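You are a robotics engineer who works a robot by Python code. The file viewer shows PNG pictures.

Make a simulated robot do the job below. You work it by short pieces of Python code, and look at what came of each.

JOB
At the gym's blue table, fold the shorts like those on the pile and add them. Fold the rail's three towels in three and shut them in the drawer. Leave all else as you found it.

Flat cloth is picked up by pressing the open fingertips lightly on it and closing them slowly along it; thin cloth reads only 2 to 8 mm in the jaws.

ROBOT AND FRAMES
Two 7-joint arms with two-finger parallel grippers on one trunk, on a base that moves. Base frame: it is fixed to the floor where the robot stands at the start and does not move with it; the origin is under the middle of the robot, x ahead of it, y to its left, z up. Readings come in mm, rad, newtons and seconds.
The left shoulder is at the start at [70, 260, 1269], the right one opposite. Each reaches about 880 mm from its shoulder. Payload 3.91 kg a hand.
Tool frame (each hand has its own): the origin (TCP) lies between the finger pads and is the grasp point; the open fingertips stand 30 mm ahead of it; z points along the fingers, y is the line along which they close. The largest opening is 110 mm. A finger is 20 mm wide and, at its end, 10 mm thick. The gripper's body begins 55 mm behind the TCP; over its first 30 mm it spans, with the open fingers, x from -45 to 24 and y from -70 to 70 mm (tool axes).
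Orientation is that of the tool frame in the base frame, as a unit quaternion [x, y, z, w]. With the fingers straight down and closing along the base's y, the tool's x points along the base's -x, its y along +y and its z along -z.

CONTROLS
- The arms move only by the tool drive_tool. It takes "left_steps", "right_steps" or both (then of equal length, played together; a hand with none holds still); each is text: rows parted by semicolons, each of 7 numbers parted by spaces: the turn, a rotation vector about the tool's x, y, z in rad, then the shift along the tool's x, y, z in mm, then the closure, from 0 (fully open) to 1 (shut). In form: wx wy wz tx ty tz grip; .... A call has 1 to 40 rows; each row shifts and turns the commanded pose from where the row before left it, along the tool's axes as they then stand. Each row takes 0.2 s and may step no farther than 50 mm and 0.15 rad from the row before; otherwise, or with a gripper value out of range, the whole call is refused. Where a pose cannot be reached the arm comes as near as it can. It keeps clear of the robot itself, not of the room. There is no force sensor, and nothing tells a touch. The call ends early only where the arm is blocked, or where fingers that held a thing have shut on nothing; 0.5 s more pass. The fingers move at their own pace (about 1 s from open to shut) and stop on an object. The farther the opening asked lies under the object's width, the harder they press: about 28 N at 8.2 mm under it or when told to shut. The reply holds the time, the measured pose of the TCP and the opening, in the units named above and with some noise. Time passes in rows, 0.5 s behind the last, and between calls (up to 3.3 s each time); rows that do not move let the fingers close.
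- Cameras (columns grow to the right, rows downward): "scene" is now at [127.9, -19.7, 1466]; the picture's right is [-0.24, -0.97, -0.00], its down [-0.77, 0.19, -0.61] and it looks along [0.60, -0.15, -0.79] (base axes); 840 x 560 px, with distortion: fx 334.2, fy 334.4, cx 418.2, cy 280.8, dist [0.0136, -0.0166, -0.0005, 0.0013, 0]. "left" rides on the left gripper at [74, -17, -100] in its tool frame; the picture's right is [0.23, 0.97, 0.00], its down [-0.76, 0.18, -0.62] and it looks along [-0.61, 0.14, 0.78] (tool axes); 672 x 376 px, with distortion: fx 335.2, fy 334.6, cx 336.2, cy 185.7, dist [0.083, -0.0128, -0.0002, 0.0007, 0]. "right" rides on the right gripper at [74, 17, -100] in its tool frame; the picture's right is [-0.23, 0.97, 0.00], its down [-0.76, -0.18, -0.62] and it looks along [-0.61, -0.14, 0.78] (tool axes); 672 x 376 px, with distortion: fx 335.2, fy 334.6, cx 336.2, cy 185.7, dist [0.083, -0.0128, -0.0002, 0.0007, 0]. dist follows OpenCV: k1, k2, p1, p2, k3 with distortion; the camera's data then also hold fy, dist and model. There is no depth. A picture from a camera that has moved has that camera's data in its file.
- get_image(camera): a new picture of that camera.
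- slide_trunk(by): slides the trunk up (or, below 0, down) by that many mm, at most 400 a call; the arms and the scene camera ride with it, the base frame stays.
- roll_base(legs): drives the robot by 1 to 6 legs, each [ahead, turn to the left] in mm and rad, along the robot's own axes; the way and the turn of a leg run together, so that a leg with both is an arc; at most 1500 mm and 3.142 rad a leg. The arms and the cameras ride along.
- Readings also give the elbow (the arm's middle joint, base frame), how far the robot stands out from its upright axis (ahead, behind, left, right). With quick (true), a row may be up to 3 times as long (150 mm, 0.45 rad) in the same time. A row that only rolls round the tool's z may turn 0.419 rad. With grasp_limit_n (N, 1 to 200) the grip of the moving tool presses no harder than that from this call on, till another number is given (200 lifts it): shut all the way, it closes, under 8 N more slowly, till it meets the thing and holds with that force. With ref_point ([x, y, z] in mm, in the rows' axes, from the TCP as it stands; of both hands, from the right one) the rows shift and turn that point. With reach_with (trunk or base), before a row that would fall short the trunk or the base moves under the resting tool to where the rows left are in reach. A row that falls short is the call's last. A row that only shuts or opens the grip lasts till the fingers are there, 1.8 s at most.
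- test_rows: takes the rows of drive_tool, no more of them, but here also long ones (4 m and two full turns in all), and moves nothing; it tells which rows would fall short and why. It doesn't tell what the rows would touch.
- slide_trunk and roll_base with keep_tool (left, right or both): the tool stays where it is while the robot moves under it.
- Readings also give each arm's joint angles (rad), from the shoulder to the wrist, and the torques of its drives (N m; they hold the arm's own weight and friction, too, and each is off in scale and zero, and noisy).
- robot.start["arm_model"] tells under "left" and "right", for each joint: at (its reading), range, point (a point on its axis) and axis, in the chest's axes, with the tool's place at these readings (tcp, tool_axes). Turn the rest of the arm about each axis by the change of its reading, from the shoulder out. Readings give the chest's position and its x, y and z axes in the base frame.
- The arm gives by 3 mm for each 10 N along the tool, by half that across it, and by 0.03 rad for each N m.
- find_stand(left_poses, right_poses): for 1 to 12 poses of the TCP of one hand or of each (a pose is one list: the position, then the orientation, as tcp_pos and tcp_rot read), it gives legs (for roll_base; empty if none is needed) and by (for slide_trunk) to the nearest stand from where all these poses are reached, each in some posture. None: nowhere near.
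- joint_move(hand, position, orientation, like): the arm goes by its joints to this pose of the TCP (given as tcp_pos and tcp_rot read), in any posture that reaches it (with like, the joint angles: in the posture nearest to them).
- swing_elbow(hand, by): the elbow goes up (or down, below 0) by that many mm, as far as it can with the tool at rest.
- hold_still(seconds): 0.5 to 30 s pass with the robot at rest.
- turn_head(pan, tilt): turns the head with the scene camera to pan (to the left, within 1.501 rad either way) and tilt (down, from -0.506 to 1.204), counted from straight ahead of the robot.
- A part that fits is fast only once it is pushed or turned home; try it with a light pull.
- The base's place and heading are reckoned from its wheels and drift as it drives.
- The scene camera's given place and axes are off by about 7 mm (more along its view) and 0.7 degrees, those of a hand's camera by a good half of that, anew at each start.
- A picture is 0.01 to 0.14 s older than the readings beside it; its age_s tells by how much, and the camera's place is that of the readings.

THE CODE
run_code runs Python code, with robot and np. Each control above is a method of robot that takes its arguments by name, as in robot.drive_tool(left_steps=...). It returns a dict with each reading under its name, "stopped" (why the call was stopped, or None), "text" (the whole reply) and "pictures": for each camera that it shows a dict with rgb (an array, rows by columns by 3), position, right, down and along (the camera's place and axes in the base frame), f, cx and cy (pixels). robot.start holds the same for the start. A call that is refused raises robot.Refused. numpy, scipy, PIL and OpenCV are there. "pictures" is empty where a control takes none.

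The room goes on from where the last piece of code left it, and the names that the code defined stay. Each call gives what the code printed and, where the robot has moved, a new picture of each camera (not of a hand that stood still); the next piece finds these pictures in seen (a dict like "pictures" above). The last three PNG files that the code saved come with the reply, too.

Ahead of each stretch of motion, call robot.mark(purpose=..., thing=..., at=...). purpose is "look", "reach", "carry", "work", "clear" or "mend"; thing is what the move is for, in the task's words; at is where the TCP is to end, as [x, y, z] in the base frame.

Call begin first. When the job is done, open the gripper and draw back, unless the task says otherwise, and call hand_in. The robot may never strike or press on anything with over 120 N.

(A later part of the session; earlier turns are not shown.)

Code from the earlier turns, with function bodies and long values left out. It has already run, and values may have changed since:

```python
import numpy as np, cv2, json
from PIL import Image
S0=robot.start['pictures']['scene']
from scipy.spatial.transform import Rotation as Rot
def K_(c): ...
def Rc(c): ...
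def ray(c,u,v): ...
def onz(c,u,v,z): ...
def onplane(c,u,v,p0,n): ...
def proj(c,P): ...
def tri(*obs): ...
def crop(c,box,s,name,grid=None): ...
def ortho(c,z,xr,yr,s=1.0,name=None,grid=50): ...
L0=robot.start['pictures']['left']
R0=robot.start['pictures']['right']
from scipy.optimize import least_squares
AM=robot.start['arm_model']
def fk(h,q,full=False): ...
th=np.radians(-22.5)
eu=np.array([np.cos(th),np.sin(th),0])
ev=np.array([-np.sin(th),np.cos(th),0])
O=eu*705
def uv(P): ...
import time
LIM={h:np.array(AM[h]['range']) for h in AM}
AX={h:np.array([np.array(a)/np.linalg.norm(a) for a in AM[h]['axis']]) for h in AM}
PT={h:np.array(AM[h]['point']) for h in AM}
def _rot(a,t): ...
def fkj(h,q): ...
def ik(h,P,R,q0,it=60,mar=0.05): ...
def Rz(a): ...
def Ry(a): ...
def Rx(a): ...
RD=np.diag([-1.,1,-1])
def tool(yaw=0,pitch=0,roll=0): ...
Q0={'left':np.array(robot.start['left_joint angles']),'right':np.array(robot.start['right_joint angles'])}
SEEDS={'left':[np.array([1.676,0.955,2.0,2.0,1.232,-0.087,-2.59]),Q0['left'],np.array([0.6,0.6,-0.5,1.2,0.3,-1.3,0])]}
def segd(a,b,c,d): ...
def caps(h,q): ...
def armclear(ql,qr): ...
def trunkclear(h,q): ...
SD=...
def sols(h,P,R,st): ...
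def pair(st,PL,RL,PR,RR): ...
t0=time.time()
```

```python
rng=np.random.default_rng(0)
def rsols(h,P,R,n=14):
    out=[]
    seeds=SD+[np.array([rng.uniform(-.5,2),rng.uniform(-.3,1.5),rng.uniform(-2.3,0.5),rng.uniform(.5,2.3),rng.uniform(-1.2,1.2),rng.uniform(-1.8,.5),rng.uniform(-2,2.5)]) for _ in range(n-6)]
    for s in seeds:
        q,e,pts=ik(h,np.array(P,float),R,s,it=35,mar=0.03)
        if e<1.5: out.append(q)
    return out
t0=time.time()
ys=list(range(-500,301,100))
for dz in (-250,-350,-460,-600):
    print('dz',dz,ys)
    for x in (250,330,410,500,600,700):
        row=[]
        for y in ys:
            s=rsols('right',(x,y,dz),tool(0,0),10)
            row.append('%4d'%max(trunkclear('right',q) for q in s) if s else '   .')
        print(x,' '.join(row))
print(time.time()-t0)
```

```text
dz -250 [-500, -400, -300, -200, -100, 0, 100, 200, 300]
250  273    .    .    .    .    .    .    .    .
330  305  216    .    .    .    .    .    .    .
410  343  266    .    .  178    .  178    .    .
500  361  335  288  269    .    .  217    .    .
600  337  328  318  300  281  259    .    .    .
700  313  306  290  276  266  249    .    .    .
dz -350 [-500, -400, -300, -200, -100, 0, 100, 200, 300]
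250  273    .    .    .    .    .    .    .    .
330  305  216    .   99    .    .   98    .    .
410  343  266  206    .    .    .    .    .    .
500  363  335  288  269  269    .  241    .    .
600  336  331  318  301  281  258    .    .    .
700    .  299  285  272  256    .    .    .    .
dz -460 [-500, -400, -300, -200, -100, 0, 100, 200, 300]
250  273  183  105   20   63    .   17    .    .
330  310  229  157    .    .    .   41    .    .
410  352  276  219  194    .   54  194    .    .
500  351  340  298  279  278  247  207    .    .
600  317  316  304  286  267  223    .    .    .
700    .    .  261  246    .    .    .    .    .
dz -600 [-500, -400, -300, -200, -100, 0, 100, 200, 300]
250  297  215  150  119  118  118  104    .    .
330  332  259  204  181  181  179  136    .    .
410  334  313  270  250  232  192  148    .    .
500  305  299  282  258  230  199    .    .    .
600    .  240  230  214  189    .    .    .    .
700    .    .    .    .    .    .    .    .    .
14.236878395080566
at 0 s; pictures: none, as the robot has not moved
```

```python
def fkb(h,Q):
    """batch FK, Q (n,7) -> P,R,pts"""
    m=AM[h];n=len(Q);R=np.tile(np.eye(3),(n,1,1));t=np.zeros((n,3));pts=[]
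    for i in range(7):
        a=AX[h][i];p=PT[h][i];pts.append(R@p+t)
        K=np.array([[0,-a[2],a[1]],[a[2],0,-a[0]],[-a[1],a[0],0]]);d=(Q[:,i]-m['at'][i])[:,None,None]
        Ri=np.eye(3)+np.sin(d)*K+(1-np.cos(d))*(K@K)
        t=t+np.einsum('nij,nj->ni',R,p-Ri@p);R=R@Ri
    return R@np.array(m['tcp'])+t,R@np.array(m['tool_axes']).T,np.stack(pts,1)
def sph(h,P,R,pts):
    z=R[:,:,2];x=R[:,:,0];y=R[:,:,1];sy=-17 if h=='left' else 17
    C=[pts[:,1]*.7+pts[:,3]*.3,pts[:,1]*.35+pts[:,3]*.65,pts[:,3],pts[:,3]*.5+pts[:,4]*.5,pts[:,4],pts[:,5],P-120*z,P-70*z+40*y-10*x,P-70*z-40*y-10*x,P+74*x-100*z+sy*y,P-15*z]
    return np.stack(C,1)
RAD=np.array([55,55,60,45,55,55,45,38,38,24,22.])
def bls(fun,x0,it=120):
    x=x0.copy();lam=10.;r=fun(x[None])[0];c=r@r
    for k in range(it):
        Rr=fun(x[None]+1e-4*np.eye(len(x)));J=(Rr-r).T/1e-4;H=J.T@J;g=J.T@r
        ls=lam*np.array([.1,1,10,100,1000]);X=np.array([x-np.linalg.solve(H+l*np.eye(len(x)),g) for l in ls]);Rn=fun(X);cs=(Rn**2).sum(1);j=cs.argmin()
        if cs[j]<c:
            dc=c-cs[j];x,r,c,lam=X[j],Rn[j],cs[j],max(ls[j],1e-2)
            if dc<1e-4*c and k>10:break
        else:
            lam*=1000
            if lam>1e10:break
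    return x,c
pos=lambda a:np.maximum(a,0)
ZT=785.
def foldpath(a,b,hgt,K):
    s=np.linspace(0,np.pi,K);a=np.array(a,float);b=np.array(b,float)
    P=a+(b-a)*((1-np.cos(s))/2)[:,None];P[:,2]+=hgt*np.sin(s);return P
K=7
WP=foldpath((555,415,ZT),(565,793,ZT+12),130,K);HP=foldpath((92,298,ZT),(95,910,ZT+12),180,K)
def mk(opt,umin=-190):
    T={'left':WP,'right':HP} if opt=='L' else {'left':HP,'right':WP}
    def fun(X,show=False):
        n=len(X);st=X[:,:4]*[200,200,1,200];res=[];SP={}
        c,s=np.cos(st[:,2]),np.sin(st[:,2]);Rb=np.zeros((n,3,3));Rb[:,0,0]=c;Rb[:,0,1]=-s;Rb[:,1,0]=s;Rb[:,1,1]=c;Rb[:,2,2]=1
        ob=st[:,[0,1,3]]
        res+= [pos(st[:,:1]-umin),pos(st[:,3:4]-1420),pos(1100-st[:,3:4])]
        for j,h in enumerate(('left','right')):
            Q=X[:,4+j*7*K:4+(j+1)*7*K].reshape(n,K,7)
            P,R,pts=fkb(h,Q.reshape(-1,7));C=sph(h,P,R,pts).reshape(n,K,-1,3);SP[h]=C
            P=np.einsum('nij,nkj->nki',Rb,P.reshape(n,K,3))+ob[:,None];R=Rb[:,None]@R.reshape(n,K,3,3)
            tip=P+25*R[...,2]
            res.append((tip-T[h]).reshape(n,-1))
            res.append(200*pos(LIM[h][:,0]+.15-Q).reshape(n,-1));res.append(200*pos(Q-LIM[h][:,1]+.15).reshape(n,-1));res.append(60*pos(.5-Q[...,3]))
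            res.append(8*np.diff(Q,axis=1).reshape(n,-1))
            res.append(300*R[:,0,2,1:2]);res.append(150*pos(R[:,0,2,2:3]+np.cos(np.radians(38))));res.append(15*R[:,0,0,1:2])
            Rrel=R@np.transpose(R[:,:1],(0,1,3,2))
            res.append(15*(Rrel[:,:,1:,0]).reshape(n,-1))   # ridge stays along u
            res.append(20*pos(.6-Rrel[:,-1,1,2:3]))          # ridge leans outward at the end
            Cz=C[...,2]+ob[:,None,None,2];res.append(pos(ZT+15+RAD[:-1]-Cz[...,:-1]).reshape(n,-1))
            d=np.maximum(np.maximum(np.array([-150,-190,-280])-C[:,:,2:],C[:,:,2:]-np.array([127,190,80])),0)
            tc=np.linalg.norm(d,axis=-1)-RAD[2:];res.append(.5*pos(40-tc).reshape(n,-1))
            if show:
                print(h,'err',np.linalg.norm(tip-T[h],axis=-1)[0],'trunk',tc.min().round())
                for k in (0,K//2,K-1): print('  q',Q[0,k].round(2).tolist(),'z',R[0,k,:,2].round(2).tolist(),'y',R[0,k,:,1].round(2).tolist(),'x',R[0,k,:,0].round(2).tolist())
        D=np.linalg.norm(SP['left'][:,:,:,None]-SP['right'][:,:,None],axis=-1)-RAD[:,None]-RAD[None]
        res.append(.5*pos(45-D.reshape(n,K,-1).min(-1)))
        if show: print('stand',st[0,:2],np.degrees(st[0,2]).round(),st[0,3].round(),'armclr',D.reshape(K,-1).min(-1))
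        return np.concatenate(res,1)
    return fun
t0=time.time();out={}
for opt in 'LR':
    f=mk(opt);rs=[]
    for tr in range(10):
        a,b=[SD[i].copy() for i in rng.integers(0,6,2)]
        for s in(a,b):
            if rng.random()<.4: s[6]-=np.pi*.9
        x0=np.r_[-1,3.2 if opt=='L' else 2.7,-.3 if opt=='L' else .3,6.5,np.tile(a,K),np.tile(b,K)]
        rs.append(bls(f,x0,60))
    rs.sort(key=lambda r:r[1]);out[opt]=rs;print(opt,[round(r[1]) for r in rs],time.time()-t0)
    for r in rs[:2]: f(r[0][None],True)
```

```text
L [418, 431, 567, 570, 572, 589, 597, 610, 649, 894] 3.822883129119873
left err [1.2 0.2 0.  0.  0.1 0.1 0.2] trunk 193.0
  q [0.78, 0.27, -0.54, 0.5, 0.05, -0.79, 1.07] z [0.59, -0.2, -0.78] y [0.31, 0.95, -0.0] x [-0.74, 0.25, -0.62]
  q [-0.1, 0.56, 0.2, 1.72, -0.2, -0.6, 1.4] z [0.62, -0.64, -0.46] y [0.32, 0.74, -0.59] x [-0.72, -0.22, -0.66]
  q [-0.43, 0.57, 0.4, 1.48, -0.28, -0.24, 1.39] z [0.59, -0.55, -0.58] y [0.25, 0.82, -0.52] x [-0.77, -0.16, -0.62]
right err [0.4 0.  0.1 0.1 0.1 0.2 0.9] trunk 36.0
  q [1.08, 0.12, -1.84, 0.75, -0.48, 0.36, -2.26] z [0.6, 0.21, -0.77] y [0.33, -0.94, -0.0] x [0.73, 0.26, 0.63]
  q [0.95, 0.29, -1.53, 1.75, -0.58, 0.11, -1.63] z [0.61, 0.67, -0.41] y [0.4, -0.71, -0.58] x [0.68, -0.19, 0.71]
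  q [0.45, -0.25, -2.07, 1.49, -0.05, -0.85, -2.62] z [0.61, 0.33, -0.72] y [0.61, -0.77, 0.17] x [0.5, 0.55, 0.67]
stand [-189.3  839.7] -62.0 1334.0 armclr [317.8 343.1 334.3 318.1 264.4 235.9 180.6]
left err [1.2 0.2 0.1 0.1 0.1 0.1 0.4] trunk 238.0
  q [0.89, 0.37, -1.05, 0.5, -0.33, -0.75, -1.38] z [0.6, -0.18, -0.78] y [-0.28, -0.96, 0.0] x [0.75, -0.22, 0.62]
  q [0.55, 1.27, -1.23, 1.76, 0.11, -0.74, -0.89] z [0.6, -0.56, -0.58] y [-0.3, -0.82, 0.49] x [0.75, 0.12, 0.66]
  q [0.26, 1.32, -1.48, 1.53, 0.49, -0.47, -0.75] z [0.57, -0.47, -0.68] y [-0.18, -0.87, 0.45] x [0.8, 0.13, 0.58]
right err [0.4 0.  0.1 0.1 0.1 0.2 0.9] trunk 35.0
  q [1.1, 0.11, -1.9, 0.76, -0.45, 0.38, 0.92] z [0.59, 0.22, -0.77] y [-0.35, 0.94, 0.0] x [-0.73, -0.27, -0.63]
  q [0.98, 0.28, -1.57, 1.75, -0.54, 0.14, 1.52] z [0.61, 0.69, -0.39] y [-0.41, 0.7, 0.58] x [-0.68, 0.19, -0.71]
  q [0.45, -0.25, -2.07, 1.49, -0.04, -0.83, 0.51] z [0.62, 0.34, -0.71] y [-0.62, 0.76, -0.17] x [-0.48, -0.55, -0.69]
stand [-189.2  836.3] -63.0 1331.0 armclr [336.2 345.5 337.5 319.1 306.6 310.1 292.6]
R [502, 607, 618, 625, 666, 803, 834, 892, 907, 2368] 7.8056676387786865
left err [1.7 0.2 0.1 0.1 0.1 0.1 0.5] trunk 24.0
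  q [0.02, -0.21, -1.74, 1.42, 0.21, -0.94, 0.07] z [0.59, -0.26, -0.77] y [0.4, 0.91, -0.0] x [-0.7, 0.31, -0.64]
  q [0.65, 0.23, -1.12, 1.76, -0.93, 0.01, 1.28] z [0.61, -0.71, -0.35] y [0.48, 0.68, -0.55] x [-0.63, -0.17, -0.76]
  q [0.88, 0.15, -1.17, 0.66, -0.88, 0.28, 0.79] z [0.7, -0.34, -0.63] y [0.08, 0.91, -0.4] x [-0.71, -0.23, -0.67]
right err [0.1 0.  0.1 0.1 0.1 0.2 1. ] trunk 246.0
  q [0.52, 1.31, -1.58, 1.64, 0.02, -0.78, 2.22] z [0.6, 0.18, -0.78] y [-0.28, 0.96, 0.0] x [-0.75, -0.22, -0.62]
  q [0.75, 1.27, -1.33, 1.8, -0.24, -0.85, 2.35] z [0.61, 0.43, -0.67] y [-0.31, 0.9, 0.3] x [-0.73, -0.02, -0.68]
  q [0.98, 0.37, -1.36, 0.53, -0.48, -0.81, 1.72] z [0.68, 0.09, -0.73] y [-0.46, 0.82, -0.33] x [-0.57, -0.56, -0.6]
stand [-188.8  399. ] 61.0 1328.0 armclr [286.1 306.2 299.9 311.7 333.  342.7 323.3]
left err [1.7 0.2 0.1 0.1 0.  0.1 0.7] trunk 36.0
  q [0.78, -0.26, -1.6, 1.68, -1.05, -0.54, -2.09] z [0.15, -0.62, -0.77] y [-0.97, -0.24, 0.0] x [0.18, -0.75, 0.64]
  q [1.18, 0.48, -1.35, 1.83, -0.9, 0.61, -2.22] z [0.08, -0.93, -0.36] y [-0.99, -0.12, 0.1] x [0.14, -0.35, 0.93]
  q [1.28, 0.5, -1.92, 0.84, -0.77, 1.12, -2.79] z [0.37, -0.76, -0.53] y [-0.89, -0.46, 0.04] x [0.27, -0.45, 0.85]
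right err [0.1 0.1 0.1 0.1 0.1 0.  2. ] trunk 140.0
  q [0.17, 0.29, 0.2, 1.76, -0.21, -1.32, 0.53] z [0.61, 0.16, -0.77] y [-0.25, 0.97, 0.0] x [-0.75, -0.2, -0.63]
  q [0.57, 0.19, -0.12, 1.66, 0.05, -1.48, 0.58] z [0.62, 0.32, -0.72] y [-0.25, 0.94, 0.21] x [-0.75, -0.05, -0.66]
  q [1.0, -0.03, -0.73, 0.48, 0.08, -0.83, 0.49] z [0.66, 0.28, -0.69] y [-0.61, 0.74, -0.29] x [-0.43, -0.62, -0.66]
stand [-189.7  378.1] 42.0 1211.0 armclr [ 44.7 104.6 166.4 245.9 300.2 329.2 340.4]
at 0 s; pictures: none, as the robot has not moved
```

```python
crop(S0,(0,200,330,380),4,'a.png',10)
print('right foot',uv(onz(S0,490,387,0)))
for p in ((228,338),(235,330),(50,318),(12,345),(88,266)): print(p,uv(onz(S0,*p,0)))
for p in ((135,241),(152,243),(160,243),(172,245)): print('top',p,uv(onplane(S0,*p,O+eu*30,eu)))
def withleg(f,legs=((40,935),),d=325):
    def g(X,show=False):
        r=f(X,show);st=X[:,:2]*200
        return np.concatenate([r]+[pos(d-np.linalg.norm(st-np.array(l),axis=1))[:,None] for l in legs],1)
    return g
f=withleg(mk('L'))
for r in out['L'][:3]:
    x,c=bls(f,r[0],100);print(c);f(x[None],True)
```

```text
right foot [   5.1 -204.9    0. ]
(228, 338) [  61.8 1069.8    0. ]
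(235, 330) [ 108.8 1057.2   -0. ]
(50, 318) [  27.7 2050.5    0. ]
(12, 345) [-143.6 2127.6    0. ]
(88, 266) [ 375.6 2108.9    0. ]
top (135, 241) [  30.  1030.1  708.7]
top (152, 243) [ 30.  970.4 708.6]
top (160, 243) [ 30.  939.6 713.2]
top (172, 245) [ 30.  900.3 710.2]
557.5608981772482
left err [1.6 0.2 0.  0.1 0.1 0.1 0.2] trunk 184.0
  q [0.89, 0.04, -0.79, 0.49, -0.09, -0.74, 1.04] z [0.58, -0.23, -0.78] y [0.36, 0.93, -0.0] x [-0.73, 0.28, -0.62]
  q [0.26, 0.62, -0.25, 1.58, -0.35, -0.38, 1.49] z [0.6, -0.71, -0.38] y [0.38, 0.67, -0.64] x [-0.71, -0.24, -0.67]
  q [0.01, 0.8, -0.16, 1.37, -0.38, -0.14, 1.45] z [0.58, -0.58, -0.57] y [0.3, 0.81, -0.51] x [-0.76, -0.12, -0.64]
right err [0.1 0.  0.1 0.1 0.3 0.1 1.7] trunk 36.0
  q [1.03, 0.76, -1.81, 1.65, -0.35, -0.06, -2.19] z [0.52, 0.38, -0.77] y [0.59, -0.81, -0.0] x [0.62, 0.45, 0.64]
  q [0.75, 0.55, -1.61, 2.04, -0.12, 0.06, -1.75] z [0.51, 0.85, -0.12] y [0.63, -0.46, -0.62] x [0.58, -0.24, 0.78]
  q [0.43, -0.26, -1.96, 1.43, 0.05, -0.7, -2.65] z [0.51, 0.62, -0.59] y [0.82, -0.56, 0.12] x [0.26, 0.55, 0.8]
stand [-198.1  715.7] -37.0 1299.0 armclr [318.6 350.1 339.8 322.7 256.5 230.4 175.9]
585.7512677358931
left err [2.3 0.2 0.  0.1 0.1 0.  0.7] trunk 200.0
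  q [0.91, 0.04, -0.96, 0.48, -0.18, -0.69, -1.93] z [0.58, -0.24, -0.78] y [-0.38, -0.92, 0.0] x [0.72, -0.3, 0.63]
  q [0.52, 0.87, -0.86, 1.61, -0.13, -0.42, -1.39] z [0.58, -0.67, -0.46] y [-0.4, -0.73, 0.55] x [0.71, 0.13, 0.7]
  q [0.36, 1.06, -0.95, 1.4, -0.1, -0.18, -1.31] z [0.54, -0.51, -0.66] y [-0.28, -0.86, 0.43] x [0.79, 0.05, 0.61]
right err [0.1 0.  0.1 0.1 0.2 0.1 2.4] trunk 35.0
  q [0.9, 0.81, -1.68, 1.69, -0.38, -0.13, 0.91] z [0.53, 0.36, -0.77] y [-0.56, 0.83, 0.0] x [-0.64, -0.43, -0.64]
  q [0.64, 0.57, -1.51, 2.07, -0.18, -0.0, 1.36] z [0.52, 0.84, -0.14] y [-0.6, 0.48, 0.64] x [-0.61, 0.25, -0.75]
  q [0.42, -0.27, -1.85, 1.4, -0.18, -0.68, 0.68] z [0.4, 0.65, -0.65] y [-0.83, 0.56, 0.05] x [-0.39, -0.52, -0.76]
stand [-189.6  707.2] -35.0 1310.0 armclr [343.5 362.1 352.3 328.4 281.4 260.8 262.2]
661.7463158882922
left err [2.5 0.1 0.1 0.1 0.1 0.1 0.8] trunk 188.0
  q [1.03, -0.06, -0.6, 0.48, -0.12, -0.83, -2.37] z [0.57, -0.28, -0.77] y [-0.44, -0.9, 0.0] x [0.7, -0.34, 0.63]
  q [0.53, 0.34, 0.05, 1.57, -0.82, -0.75, -1.86] z [0.59, -0.68, -0.44] y [-0.45, -0.73, 0.51] x [0.67, 0.1, 0.74]
  q [0.33, 0.56, 0.25, 1.43, -1.05, -0.63, -1.85] z [0.52, -0.54, -0.66] y [-0.33, -0.84, 0.42] x [0.78, 0.0, 0.62]
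right err [0.1 0.  0.1 0.1 0.1 0.7 1.5] trunk 37.0
  q [0.91, 0.9, -1.24, 1.8, -0.84, -0.07, 0.96] z [0.49, 0.4, -0.77] y [-0.63, 0.78, 0.0] x [-0.6, -0.49, -0.64]
  q [0.69, 0.58, -1.06, 2.23, -0.6, -0.03, 1.59] z [0.47, 0.87, -0.16] y [-0.68, 0.47, 0.56] x [-0.56, 0.15, -0.81]
  q [0.66, -0.26, -1.53, 1.62, -0.79, -0.64, 1.12] z [0.24, 0.73, -0.64] y [-0.9, 0.42, 0.14] x [-0.37, -0.54, -0.75]
stand [-222.6  743.9] -33.0 1197.0 armclr [345.5 368.8 355.4 282.2 177.5 124.3 113.1]
at 0 s; pictures: a.png
```

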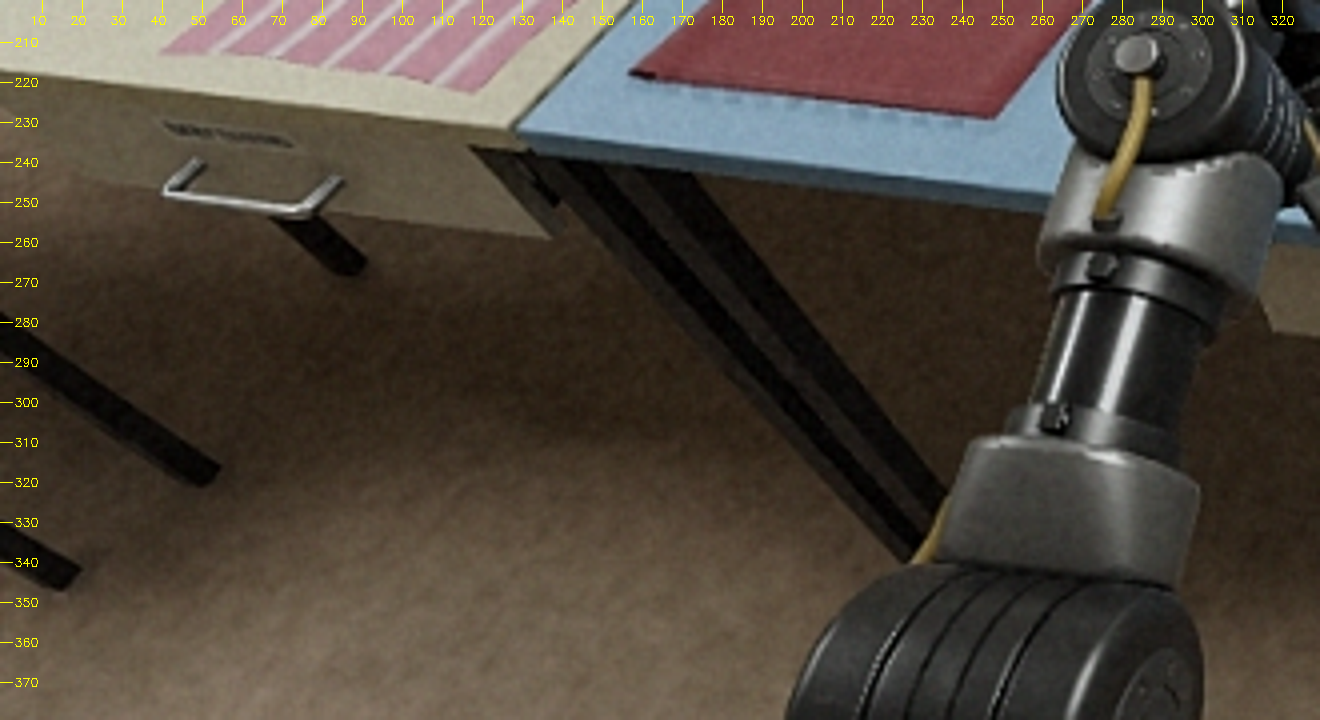

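```python
from scipy.spatial.transform import Slerp
from scipy.interpolate import PchipInterpolator
ST={'r':robot.start}
GR={'left':0.,'right':0.}
def upd(r):
    if 'left_tcp_pos' in r: ST['r']={**ST['r'],**{k:v for k,v in r.items() if k!='pictures'}}
    if r.get('stopped'): print('STOPPED:',r['stopped'])
    return r
def pose(h):
    r=ST['r'];return np.array(r[h+'_tcp_pos'],float),Rot.from_quat(r[h+'_tcp_rot']).as_matrix()
def quat(R): return [float(a) for a in Rot.from_matrix(R).as_quat()]
def lst(P): return [round(float(a),1) for a in P]
def show():
    r=ST['r'];print('t',r['t'],'base',r['robot x, y, heading'],'chest',r['chest position'])
    for h in('left','right'):
        P,R=pose(h);print(h,'tcp',P,'uv',T2(P),'z',(RT.T@R)[:,2].round(2).tolist(),'y',(RT.T@R)[:,1].round(2).tolist(),'open',r[h+'_opening'],'q',np.round(r[h+'_joint angles'],2).tolist())
def setT(th_,O_):
    global RT,OT
    RT=Rz(th_);OT=np.array([O_[0],O_[1],0.])
def T2(P): return (np.array(P,float)-OT)@RT
def B(P): return np.array(P,float)@RT.T+OT
setT(th,O)
def img(c):
    return robot.get_image(camera=c)['pictures'][c]
f=withleg(mk('L'))
x,c=bls(f,out['L'][1][0],100);XS=x
Ql=x[4:4+7*K].reshape(K,7);Qr=x[4+7*K:].reshape(K,7)
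p,R,_,_=fkj('left',Ql[0]);print(p,R.round(2))
Pr=np.array([620,300,-270.]);q,e,pts=ik('left',Pr,R,Ql[0]+[0,.4,0,.8,0,0,0]);print(q.round(2).tolist(),e,pts)
Pw=Pr+[0,0,1269]
robot.mark(purpose='reach',thing='shorts',at=lst(Pw))
r=upd(robot.joint_move(hand='left',position=lst(Pw),orientation=quat(R),like=[float(a) for a in q]));print(r['text']);show()
```

```text
[ 759.2  188.8 -504.7] [[ 0.8  0.2  0.6]
 [ 0.2 -1.   0.1]
 [ 0.6  0.  -0.8]]
[0.55, -0.08, 0.34, 1.87, -1.0, -1.77, -2.33] 0.006728449022950836 [[  69.8  188.1    0. ]
 [  69.8  260.4   -0. ]
 [ 128.7  251.3  -96.6]
 [ 291.6  240.4 -307.5]
 [ 461.   320.3 -167. ]
 [ 503.6  273.6 -122.2]
 [ 537.3  281.2 -165. ]]
t: 3.6
left_tcp_pos: [620.2, 300.1, 999.0]
left_tcp_rot: [0.937, 0.107, 0.33, -0.039]
left_opening: 110.0
left_joint angles: [0.641, -0.192, 0.553, 1.82, -1.395, -1.847, -2.159]
left_joint torques: [19.01, -1.19, -3.54, 5.98, 0.94, 0.2, 0.01]
left_elbow: [315.0, 204.0, 984.0]
right_tcp_pos: [442.3, -376.4, 933.7]
right_tcp_rot: [0.001, 1.0, 0.0, 0.0]
right_opening: 110.0
right_joint angles: [1.676, 0.955, -2.0, 1.998, -1.232, -0.086, 2.59]
right_joint torques: [21.54, -1.67, 6.96, 0.57, -0.08, -0.05, 0.01]
right_elbow: [312.0, -553.0, 1281.0]
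trunk travel left (down, up): [-779.0, 161.0]
robot x, y, heading: [0.0, 2.1, 0.003]
stands out: [660.0, 280.0, 380.0, 630.0]
chest position: [0.2, -0.1, 1268.0]
chest axes: [[1.0, 0.0, -0.0002], [0.0, 1.0, 0.0001], [0.0002, -0.0001, 1.0]]
head pan, tilt: [-0.244, 0.909]
t 3.6 base [0.0, 2.1, 0.003] chest [0.2, -0.1, 1268.0]
left tcp [620.2 300.1 999. ] uv [-246.9  514.6  999. ] z [0.51, 0.37, -0.78] y [0.58, -0.81, -0.0] open 110.0 q [0.64, -0.19, 0.55, 1.82, -1.4, -1.85, -2.16]
right tcp [ 442.3 -376.4  933.7] uv [-152.3 -178.5  933.7] z [0.0, 0.0, -1.0] y [-0.38, 0.92, 0.0] open 110.0 q [1.68, 0.96, -2.0, 2.0, -1.23, -0.09, 2.59]
at 4 s; pictures: scene, left
```

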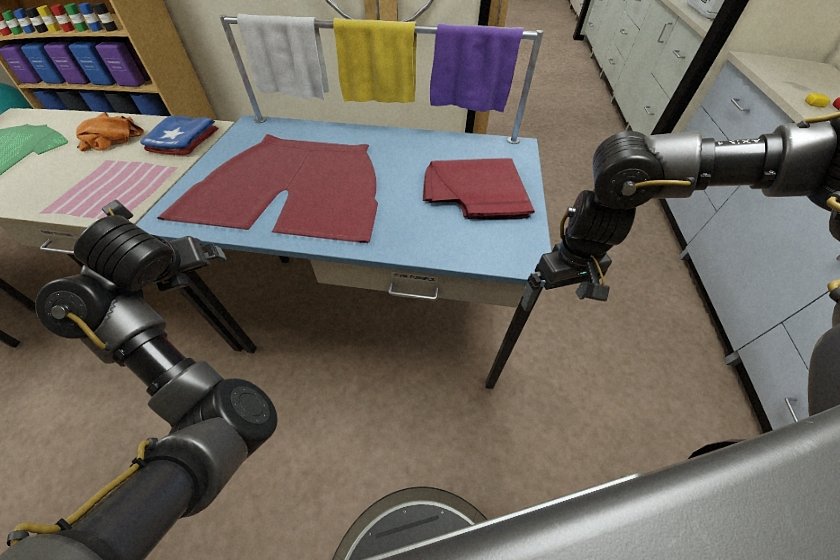

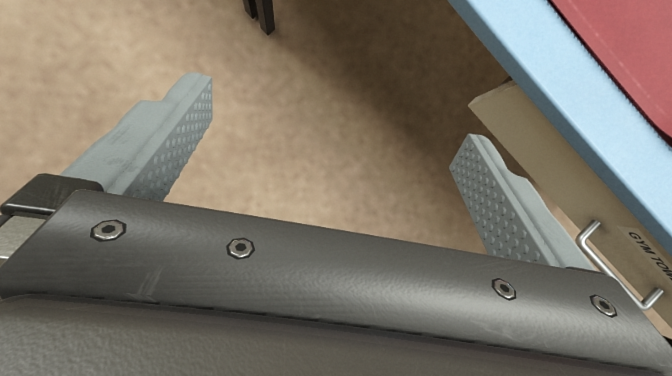

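```python
def avg(cam,n=6):
    cs=[img(cam) for _ in range(n)];c=dict(cs[-1]);c['rgb']=np.mean([k['rgb'].astype(float) for k in cs],0).round().astype(np.uint8)
    for k in('position','right','down','along'): c[k]=np.mean([np.array(a[k],float) for a in cs],0)
    return c
S1=avg('scene');L1=avg('left',3)
crop(L1,(430,0,672,330),3.5,'a.png',20)
crop(S1,(120,100,460,370),4,'b.png',10)
```

```text
at 4 s; pictures: a.png, b.png
```

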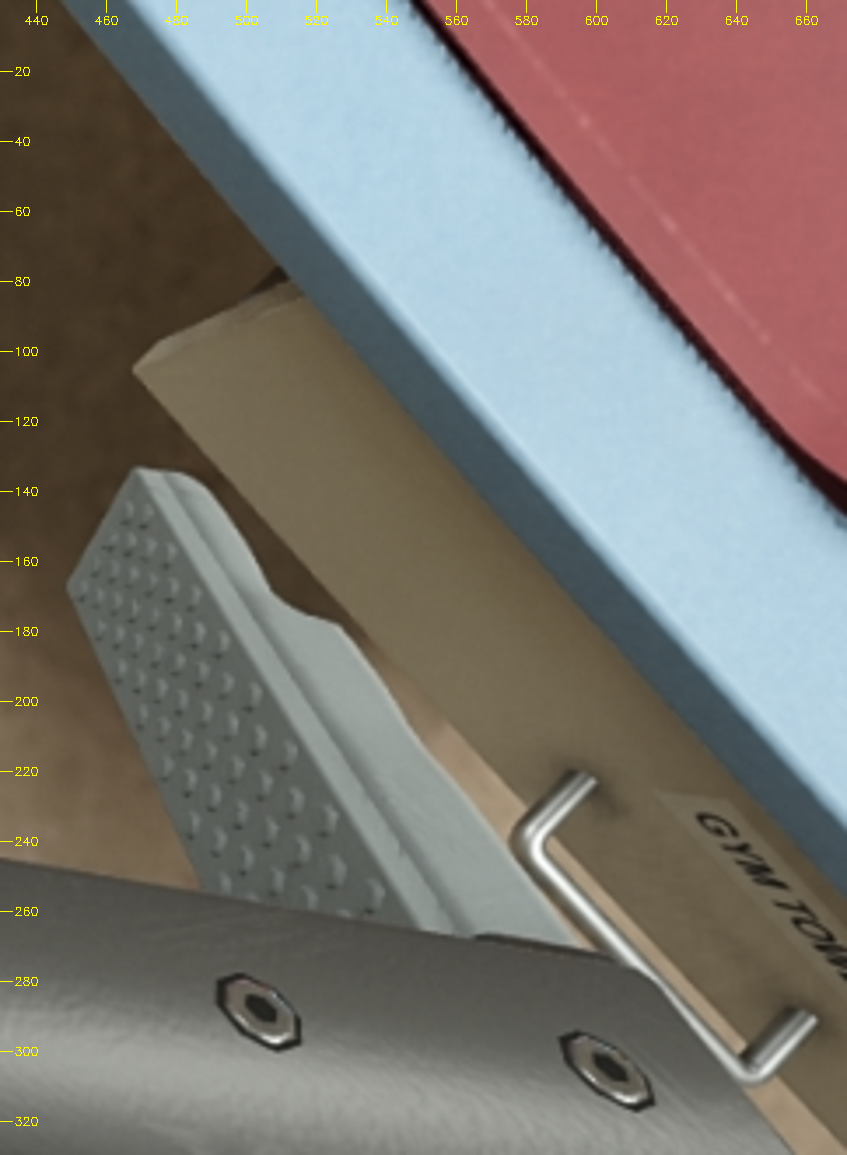

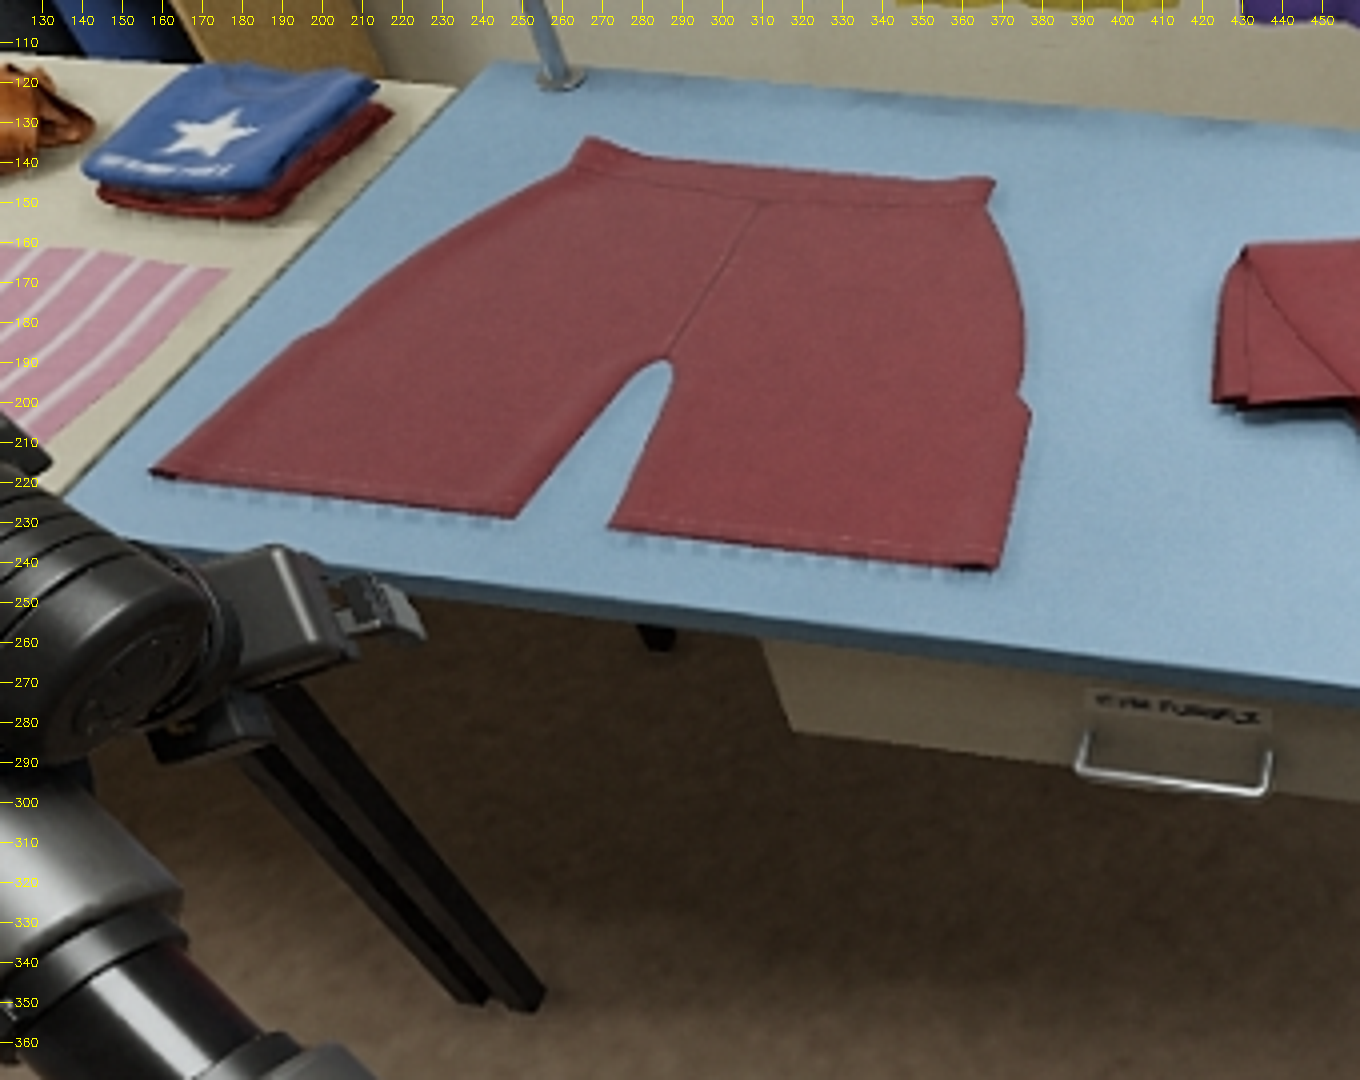

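```python
print('drawer corner',tri((L1,467.5,105),(L0,362,165),(S1,317.5,282)))
print('handle L',tri((L1,580,241),(L0,198,52),(R0,634,182),(S1,389.5,291.5)))
print('handle R',tri((L1,644,305),(S1,435.5,297.5)))
print('foot',tri((L1,268,35),(S1,252,352.5)),T2(onz(L1,268,35,0)),T2(onz(S1,252,352.5,0)),T2(onz(R0,319,24,0)))
for z in range(760,815,10):
    print(z,[T2(onz(c,a,b,z))[0].round() for c,a,b in((L1,465,0),(L1,560,111),(L1,671,235),(L0,0,43),(L0,370,233),(R0,255,205.5),(R0,520,237.5),(S1,400,264.5),(S1,525,279),(S1,240,245))], 'hem',[T2(onz(c,a,b,z))[0].round() for c,a,b in((L1,550,0),(L1,640,111),(S1,290,233.5),(S1,350,240))])
```

```text
drawer corner (array([813.1, 126.2, 653.7]), [7.6, 6.4, 2.2])
handle L (array([691.4, -75.9, 702.6]), [4.5, 7.5, 7.0, 3.4])
handle R (array([ 648.6, -201.4,  691.1]), [4.8, 4.8])
foot (array([1024. ,  575.2,  -15.6]), [9.7, 9.7]) [ 25.6 913.3   0. ] [  6.  918.2   0. ] [  20.5 -198.3    0. ]
760 [np.float64(22.0), np.float64(22.0), np.float64(21.0), np.float64(9.0), np.float64(8.0), np.float64(30.0), np.float64(30.0), np.float64(14.0), np.float64(13.0), np.float64(19.0)] hem [np.float64(97.0), np.float64(94.0), np.float64(86.0), np.float64(86.0)]
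770 [np.float64(14.0), np.float64(15.0), np.float64(13.0), np.float64(2.0), np.float64(1.0), np.float64(21.0), np.float64(21.0), np.float64(5.0), np.float64(4.0), np.float64(10.0)] hem [np.float64(87.0), np.float64(84.0), np.float64(76.0), np.float64(76.0)]
780 [np.float64(6.0), np.float64(7.0), np.float64(6.0), np.float64(-6.0), np.float64(-7.0), np.float64(12.0), np.float64(11.0), np.float64(-3.0), np.float64(-4.0), np.float64(2.0)] hem [np.float64(77.0), np.float64(74.0), np.float64(67.0), np.float64(67.0)]
790 [np.float64(-2.0), np.float64(-1.0), np.float64(-2.0), np.float64(-14.0), np.float64(-15.0), np.float64(2.0), np.float64(2.0), np.float64(-11.0), np.float64(-13.0), np.float64(-7.0)] hem [np.float64(67.0), np.float64(64.0), np.float64(57.0), np.float64(58.0)]
800 [np.float64(-9.0), np.float64(-9.0), np.float64(-10.0), np.float64(-22.0), np.float64(-23.0), np.float64(-7.0), np.float64(-8.0), np.float64(-20.0), np.float64(-21.0), np.float64(-15.0)] hem [np.float64(57.0), np.float64(55.0), np.float64(48.0), np.float64(48.0)]
810 [np.float64(-17.0), np.float64(-16.0), np.float64(-18.0), np.float64(-30.0), np.float64(-30.0), np.float64(-17.0), np.float64(-17.0), np.float64(-28.0), np.float64(-29.0), np.float64(-24.0)] hem [np.float64(48.0), np.float64(45.0), np.float64(39.0), np.float64(39.0)]
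at 4 s; pictures: none, as the robot has not moved
```

```python
def toolcam(c,P,R):
    d=dict(c);d['position']=(np.array(c['position'])-P)@R
    for k in('right','down','along'): d[k]=np.array(c[k])@R
    return d
R1=avg('right',4);L1=avg('left',4)
for h,c in(('left',L1),('right',R1)):
    tc=toolcam(c,*pose(h));print(h,tc['position'],proj(tc,[[10,-55,30],[-10,-55,30],[10,55,30],[-10,55,30]]))
ims=[]
for c,b in((L1,(180,60,240,140)),(L1,(435,115,495,195)),(R1,(185,135,245,215)),(R1,(450,85,510,165))):
    crop(c,b,7,'t.png',10);ims.append(np.array(Image.open('t.png')))
Image.fromarray(np.hstack(ims)).save('a.png')
import os;os.remove('t.png')
```

```text
left [ 74.  -17.2 -99.5] [[206.7  88. ]
 [207.3 131.6]
 [462.4 143. ]
 [443.  177.9]]
right [ 73.   17.5 -99.7] [[208.4 140.2]
 [227.9 175.5]
 [465.1  85.5]
 [464.3 129.5]]
at 4 s; pictures: a.png
```

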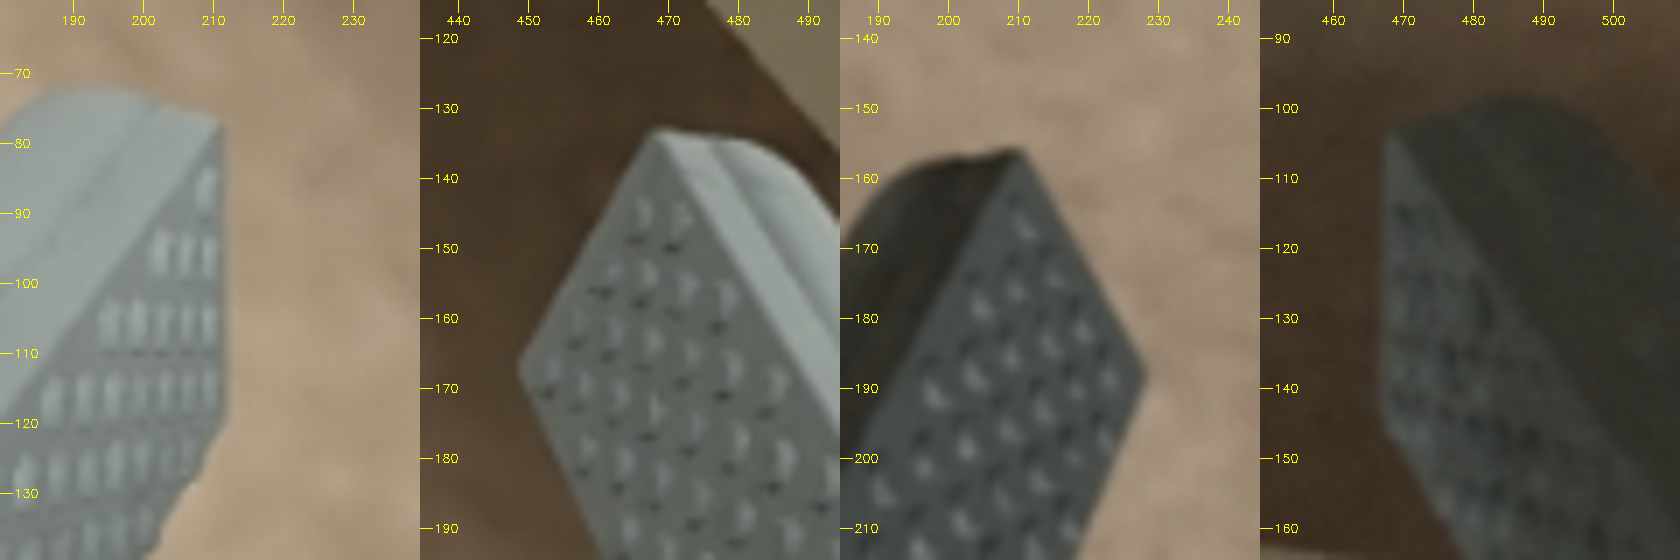

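```python
CAL={k:np.zeros(6) for k in('scene','left','right')}
def corr(c,name,d=None):
    d=CAL[name] if d is None else d
    R=Rc(c);o=dict(c);R2=R@Rot.from_rotvec(d[3:]*1e-3).as_matrix()
    o['position']=np.array(c['position'],float)+R@d[:3];o['right'],o['down'],o['along']=R2.T;return o
def fproj(c,R,o,P):
    q=(P-o)@R;x,y=q[0]/q[2],q[1]/q[2];k=c['dist'];r2=x*x+y*y;f=1+k[0]*r2+k[1]*r2*r2
    return np.array([c['f']*(x*f+2*k[2]*x*y+k[3]*(r2+2*x*x))+c['cx'],c['fy']*(y*f+k[2]*(r2+2*y*y)+2*k[3]*x*y)+c['cy']])
VAR={'ZT':785.,'D':700.,'W':1200.,'s0th':-22.5,'s0x':O[0]-ev[0]*235,'s0y':O[1]-ev[1]*235}
# table frame: u from the front edge, v from the right edge
OBS=[];PRI=[]
def val(V,a): return V[a] if isinstance(a,str) else a
PTS={}
def defpt(name,init,fix=(None,None,None)):
    spec=[]
    for i,ax in enumerate('uvz'):
        if fix[i] is None: VAR[name+ax]=float(init[i]);spec.append(name+ax)
        else: spec.append(fix[i])
    PTS[name]=spec
def addobs(c,cam,st,px,kind,spec,sig=0.7):
    o=dict(c={k:v for k,v in c.items() if k!='rgb'},R=Rc(c),o=np.array(c['position'],float),cam=cam,st=st,px=np.array(px,float),kind=kind,spec=spec,sig=sig)
    o['n']=np.r_[cv2.undistortPoints(np.array([[px]],float),K_(c),np.array(c['dist'],float))[0,0],1];OBS.append(o)
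def bundle(verbose=True):
    keys=list(VAR);x0=np.r_[[VAR[k] for k in keys],np.concatenate([CAL[k] for k in CAL])]
    def res(x,det=False):
        V=dict(zip(keys,x));C={k:x[len(keys)+6*i:len(keys)+6*i+6] for i,k in enumerate(CAL)}
        dR={k:Rot.from_rotvec(C[k][3:]*1e-3).as_matrix() for k in C};out=[];TT={}
        for o in OBS:
            R=o['R']@dR[o['cam']];p=o['o']+o['R']@C[o['cam']][:3]
            if o['kind']=='abs': e=fproj(o['c'],R,p,o['spec'])-o['px']
            else:
                s=o['st']
                if s not in TT: TT[s]=(Rz(np.radians(V[s+'th'])),np.array([V[s+'x'],V[s+'y'],0]))
                Rt,Ot=TT[s]
                if o['kind']=='pt': e=fproj(o['c'],R,p,Rt@np.array([val(V,a) for a in PTS[o['spec']]])+Ot)-o['px']
                else:
                    A=Rt@np.array([val(V,a) for a in o['spec'][0]],float)+Ot;d=Rt@np.array(o['spec'][1],float)
                    n=np.cross(A-p,d)@R;e=np.array([n@o['n']/np.hypot(n[0],n[1])*335])
            out.append(e/o['sig'])
            if det and np.abs(e).max()>1.5: print('  res',o['cam'],o['st'],o['px'],o['kind'],e)
        for k in C: out.append(C[k]/(np.array([4,4,7,8,8,8]) if k=='scene' else np.array([3,3,4,6,6,6])))
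        for fn in PRI: out.append(np.atleast_1d(fn(V)))
        return np.concatenate(out)
    s=least_squares(res,x0,x_scale='jac');VAR.update(zip(keys,s.x))
    for i,k in enumerate(CAL): CAL[k]=s.x[len(keys)+6*i:len(keys)+6*i+6]
    sd=np.sqrt(np.diag(np.linalg.pinv(s.jac.T@s.jac)))
    if verbose:
        res(s.x,True);print('cost',round(2*s.cost,1),len(s.fun)-len(x0));print(', '.join('%s %.1f(%.1f)'%(k,VAR[k],sd[i]) for i,k in enumerate(keys)));print(CAL)
def nomcam(h):
    # mean mount of the hand camera in the tool frame
    return NOM[h]
NOM={}
for h in('left','right'):
    cs=[]
    for _ in range(8):
        r=robot.get_image(camera=h);c=r['pictures'][h]
        cs.append(toolcam(c,np.array(r[h+'_tcp_pos']),Rot.from_quat(r[h+'_tcp_rot']).as_matrix()) if h+'_tcp_pos' in r else toolcam(c,*pose(h)))
    d=dict(cs[0])
    for k in('position','right','down','along'): d[k]=np.mean([a[k] for a in cs],0)
    NOM[h]=d;print(h,d['position'],h+'_tcp_pos' in r)
FT=[[10,-55,30],[-10,-55,30],[10,55,30],[-10,55,30]]
for h,px in(('left',[(211.5,76.5),(212,119.5),(468.3,132.5),(448.2,167.3)]),('right',[(210.5,155.3),(228.6,188.2),(467.5,103),(466.3,144.5)])):
    for p,P in zip(px,FT): addobs(NOM[h],h,None,p,'abs',np.array(P,float),1.2)
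FRONT=((0,0,'ZT'),(0,1,0));RIGHT=((0,0,'ZT'),(1,0,0));BACK=(('D',0,'ZT'),(0,1,0));LEFT=((0,'W','ZT'),(1,0,0))
for c,n,p in((L1,'left',(465,0)),(L1,'left',(560,111)),(L1,'left',(671,235)),(L0,'left',(0,43)),(L0,'left',(128,110)),(L0,'left',(370,233)),(R0,'right',(520,237.5)),(S1,'scene',(400,264.5)),(S1,'scene',(525,279)),(S1,'scene',(240,245))): addobs(c,n,'s0',p,'line',FRONT,1)
defpt('cFR',None,(0,0,'ZT'));defpt('cBR',None,('D',0,'ZT'));defpt('cBL',None,('D','W','ZT'));defpt('cFL',None,(0,'W','ZT'))
addobs(R0,'right','s0',(255,205.5),'pt','cFR');addobs(S0,'scene','s0',(536.5,138.5),'pt','cBR');addobs(S1,'scene','s0',(242,114.7),'pt','cBL');addobs(S0,'scene','s0',(128.5,231.5),'pt','cFL',1)
addobs(S0,'scene','s0',(550.5,250),'line',RIGHT);addobs(R0,'right','s0',(252.5,278),'line',RIGHT)
defpt('dBL',(30,660,655));defpt('hL',(-35,430,700));defpt('hR',(-35,300,700),('hLu',None,'hLz'));defpt('fL',(15,1150,0),(None,None,0));defpt('fR',(15,35,0),('fLu',None,0))
for c,n,p,k in((L1,'left',(467.5,105),'dBL'),(L0,'left',(362,165),'dBL'),(S1,'scene',(317.5,282),'dBL'),(L1,'left',(580,241),'hL'),(L0,'left',(198,52),'hL'),(R0,'right',(634,182),'hL'),(S1,'scene',(389.5,291.5),'hL'),(L1,'left',(644,305),'hR'),(S1,'scene',(435.5,297.5),'hR'),(L1,'left',(268,35),'fL'),(S1,'scene',(252,352.5),'fL'),(R0,'right',(319,24),'fR'),(S0,'scene',(490,388),'fR')): addobs(c,n,'s0',p,'pt',k,1.2 if k!='dBL' else .7)
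bundle()
```

```text
left [ 74.  -17.2 -99.5] False
right [ 73.   17.5 -99.7] False
cost 26.3 46
ZT 787.5(9.5), D 703.9(9.4), W 1195.7(14.3), s0th -22.4(0.2), s0x 557.5(7.4), s0y -484.5(5.1), dBLu 1.6(7.6), dBLv 659.3(2.4), dBLz 658.9(2.9), hLu -32.3(7.8), hLv 427.2(2.2), hLz 701.5(2.0), hRv 300.0(3.0), fLu 18.5(8.5), fLv 1142.1(4.2), fRv 30.0(4.1)
{'scene': array([-1.9, -0.6,  8.1,  2.9,  1.8, -5.7]), 'left': array([-2.2,  3.8,  0.2, -5.6, -0. ,  0.3]), 'right': array([-0.4, -6.3,  0.3,  1.9, -2.5, -2.3])}
at 4 s; pictures: none, as the robot has not moved
```

```python
def useT(s): setT(np.radians(VAR[s+'th']),(VAR[s+'x'],VAR[s+'y']))
useT('s0');ZT=VAR['ZT']
def tcam(c,name):
    c=corr(c,name);d=dict(c);d['position']=T2(c['position'])
    for k in('right','down','along'): d[k]=np.array(c[k])@RT
    return d
C=tcam(S1,'scene')
ortho(C,ZT+3,(-30,730),(-30,1230),1.2,'o.png',50)
for n,p in dict(wL=(266.5,133.5),wR=(368,144.5),hLo=(156.5,217),hLi=(248,229),hRi=(271.5,231),hRo=(369,241),crotch=(285,189.5)).items(): print(n,onz(C,*p,ZT+4))
print(T2([0,0,0]))
```

```text
wL [ 571.2 1028.7  791.5]
wR [556.2 624.  791.5]
hLo [  67.3 1147.8  791.5]
hLi [ 60.8 855.6 791.5]
hRi [ 63.5 785.7 791.5]
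hRo [ 67.6 500.6 791.5]
crotch [251.7 822.5 791.5]
[-700.2  235.1    0. ]
at 4 s; pictures: o.png
```

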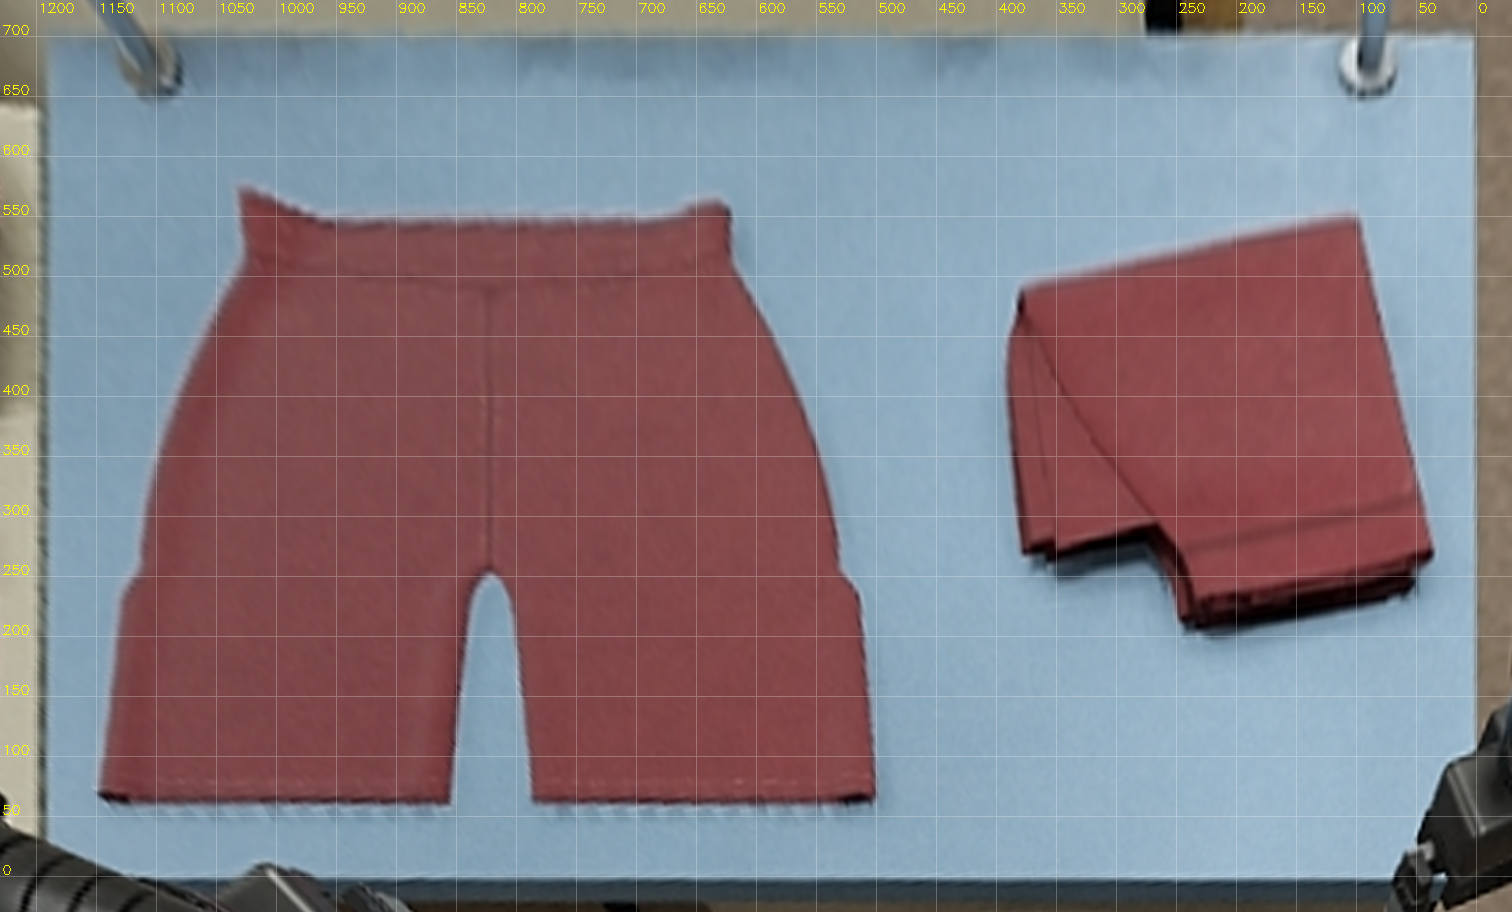

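```python
WP=foldpath((520,645,ZT+3),(520,1000,ZT+15),120,K);HP=foldpath((87,527,ZT+3),(87,1120,ZT+15),170,K)
f=withleg(mk('L',-185),legs=((35,1160),),d=325)
rs=[]
for r in out['L'][:4]:
    x0=r[0].copy();x0[1]+=1.1;rs.append(bls(f,x0,150))
for x,c in rs[:3]: print(c);f(x[None],True)
```

```text
453.04998350462034
left err [1.2 0.2 0.  0.  0.1 0.1 0.1] trunk 173.0
  q [0.86, -0.06, -0.99, 0.5, -0.09, -0.76, 1.2] z [0.59, -0.2, -0.78] y [0.32, 0.95, -0.0] x [-0.74, 0.25, -0.62]
  q [0.35, 0.65, -0.62, 1.62, -0.14, -0.43, 1.59] z [0.6, -0.68, -0.41] y [0.33, 0.68, -0.65] x [-0.73, -0.26, -0.64]
  q [0.13, 0.84, -0.59, 1.44, -0.12, -0.17, 1.59] z [0.59, -0.58, -0.56] y [0.27, 0.8, -0.54] x [-0.76, -0.17, -0.63]
right err [0.1 0.1 0.1 0.1 0.1 0.1 1.3] trunk 37.0
  q [0.88, 0.89, -1.8, 1.78, -0.19, -0.22, -2.19] z [0.54, 0.33, -0.77] y [0.52, -0.85, -0.0] x [0.66, 0.4, 0.64]
  q [0.68, 0.64, -1.69, 2.17, 0.02, -0.21, -1.85] z [0.56, 0.79, -0.25] y [0.55, -0.58, -0.6] x [0.62, -0.2, 0.76]
  q [0.44, -0.26, -1.97, 1.43, 0.06, -0.87, -2.54] z [0.48, 0.54, -0.69] y [0.8, -0.59, 0.09] x [0.36, 0.6, 0.71]
stand [-187.4  924.2] -31.0 1327.0 armclr [289.4 318.2 307.2 289.  270.7 251.  195.2]
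458.7700281673018
left err [1.2 0.2 0.  0.  0.1 0.  0.4] trunk 187.0
  q [0.89, -0.03, -1.05, 0.5, -0.14, -0.79, -1.8] z [0.6, -0.17, -0.78] y [-0.28, -0.96, 0.0] x [0.75, -0.22, 0.62]
  q [0.48, 0.75, -0.83, 1.66, -0.12, -0.58, -1.39] z [0.61, -0.62, -0.5] y [-0.29, -0.76, 0.58] x [0.74, 0.21, 0.64]
  q [0.28, 0.97, -0.86, 1.5, -0.09, -0.32, -1.33] z [0.57, -0.5, -0.66] y [-0.19, -0.85, 0.48] x [0.8, 0.15, 0.58]
right err [0.1 0.1 0.1 0.1 0.1 0.1 1.3] trunk 37.0
  q [0.91, 0.86, -1.81, 1.75, -0.21, -0.2, 0.97] z [0.54, 0.33, -0.77] y [-0.52, 0.85, 0.0] x [-0.66, -0.4, -0.64]
  q [0.7, 0.62, -1.68, 2.15, -0.01, -0.18, 1.32] z [0.56, 0.79, -0.24] y [-0.55, 0.58, 0.6] x [-0.62, 0.2, -0.76]
  q [0.44, -0.26, -1.97, 1.43, 0.06, -0.85, 0.59] z [0.49, 0.55, -0.68] y [-0.8, 0.59, -0.1] x [-0.35, -0.59, -0.72]
stand [-190.8  927.6] -32.0 1325.0 armclr [311.1 327.  315.9 290.  268.7 263.7 236.5]
526.9684723712663
left err [1.8 0.1 0.1 0.1 0.1 0.1 0.6] trunk 204.0
  q [1.03, 0.04, -0.65, 0.49, -0.14, -0.88, -2.19] z [0.58, -0.24, -0.78] y [-0.38, -0.92, 0.0] x [0.72, -0.3, 0.63]
  q [0.45, 0.47, -0.03, 1.65, -0.66, -0.79, -1.7] z [0.6, -0.66, -0.45] y [-0.4, -0.74, 0.55] x [0.69, 0.15, 0.7]
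  q [0.15, 0.67, 0.19, 1.6, -0.85, -0.61, -1.62] z [0.54, -0.54, -0.64] y [-0.3, -0.84, 0.45] x [0.79, 0.05, 0.61]
right err [0.1 0.  0.1 0.1 0.1 0.1 1.4] trunk 37.0
  q [1.11, 0.65, -1.43, 1.47, -0.81, 0.06, 0.93] z [0.53, 0.35, -0.77] y [-0.55, 0.83, 0.0] x [-0.64, -0.43, -0.64]
  q [0.94, 0.47, -1.16, 2.08, -0.76, -0.06, 1.65] z [0.53, 0.76, -0.37] y [-0.61, 0.65, 0.46] x [-0.59, 0.02, -0.81]
  q [0.69, -0.26, -1.55, 1.65, -0.81, -0.73, 1.04] z [0.39, 0.62, -0.69] y [-0.85, 0.53, -0.01] x [-0.36, -0.59, -0.73]
stand [-257.9 1020.2] -41.0 1205.0 armclr [320.3 335.3 321.1 291.7 210.1 152.9 144.5]
at 4 s; pictures: none, as the robot has not moved
```

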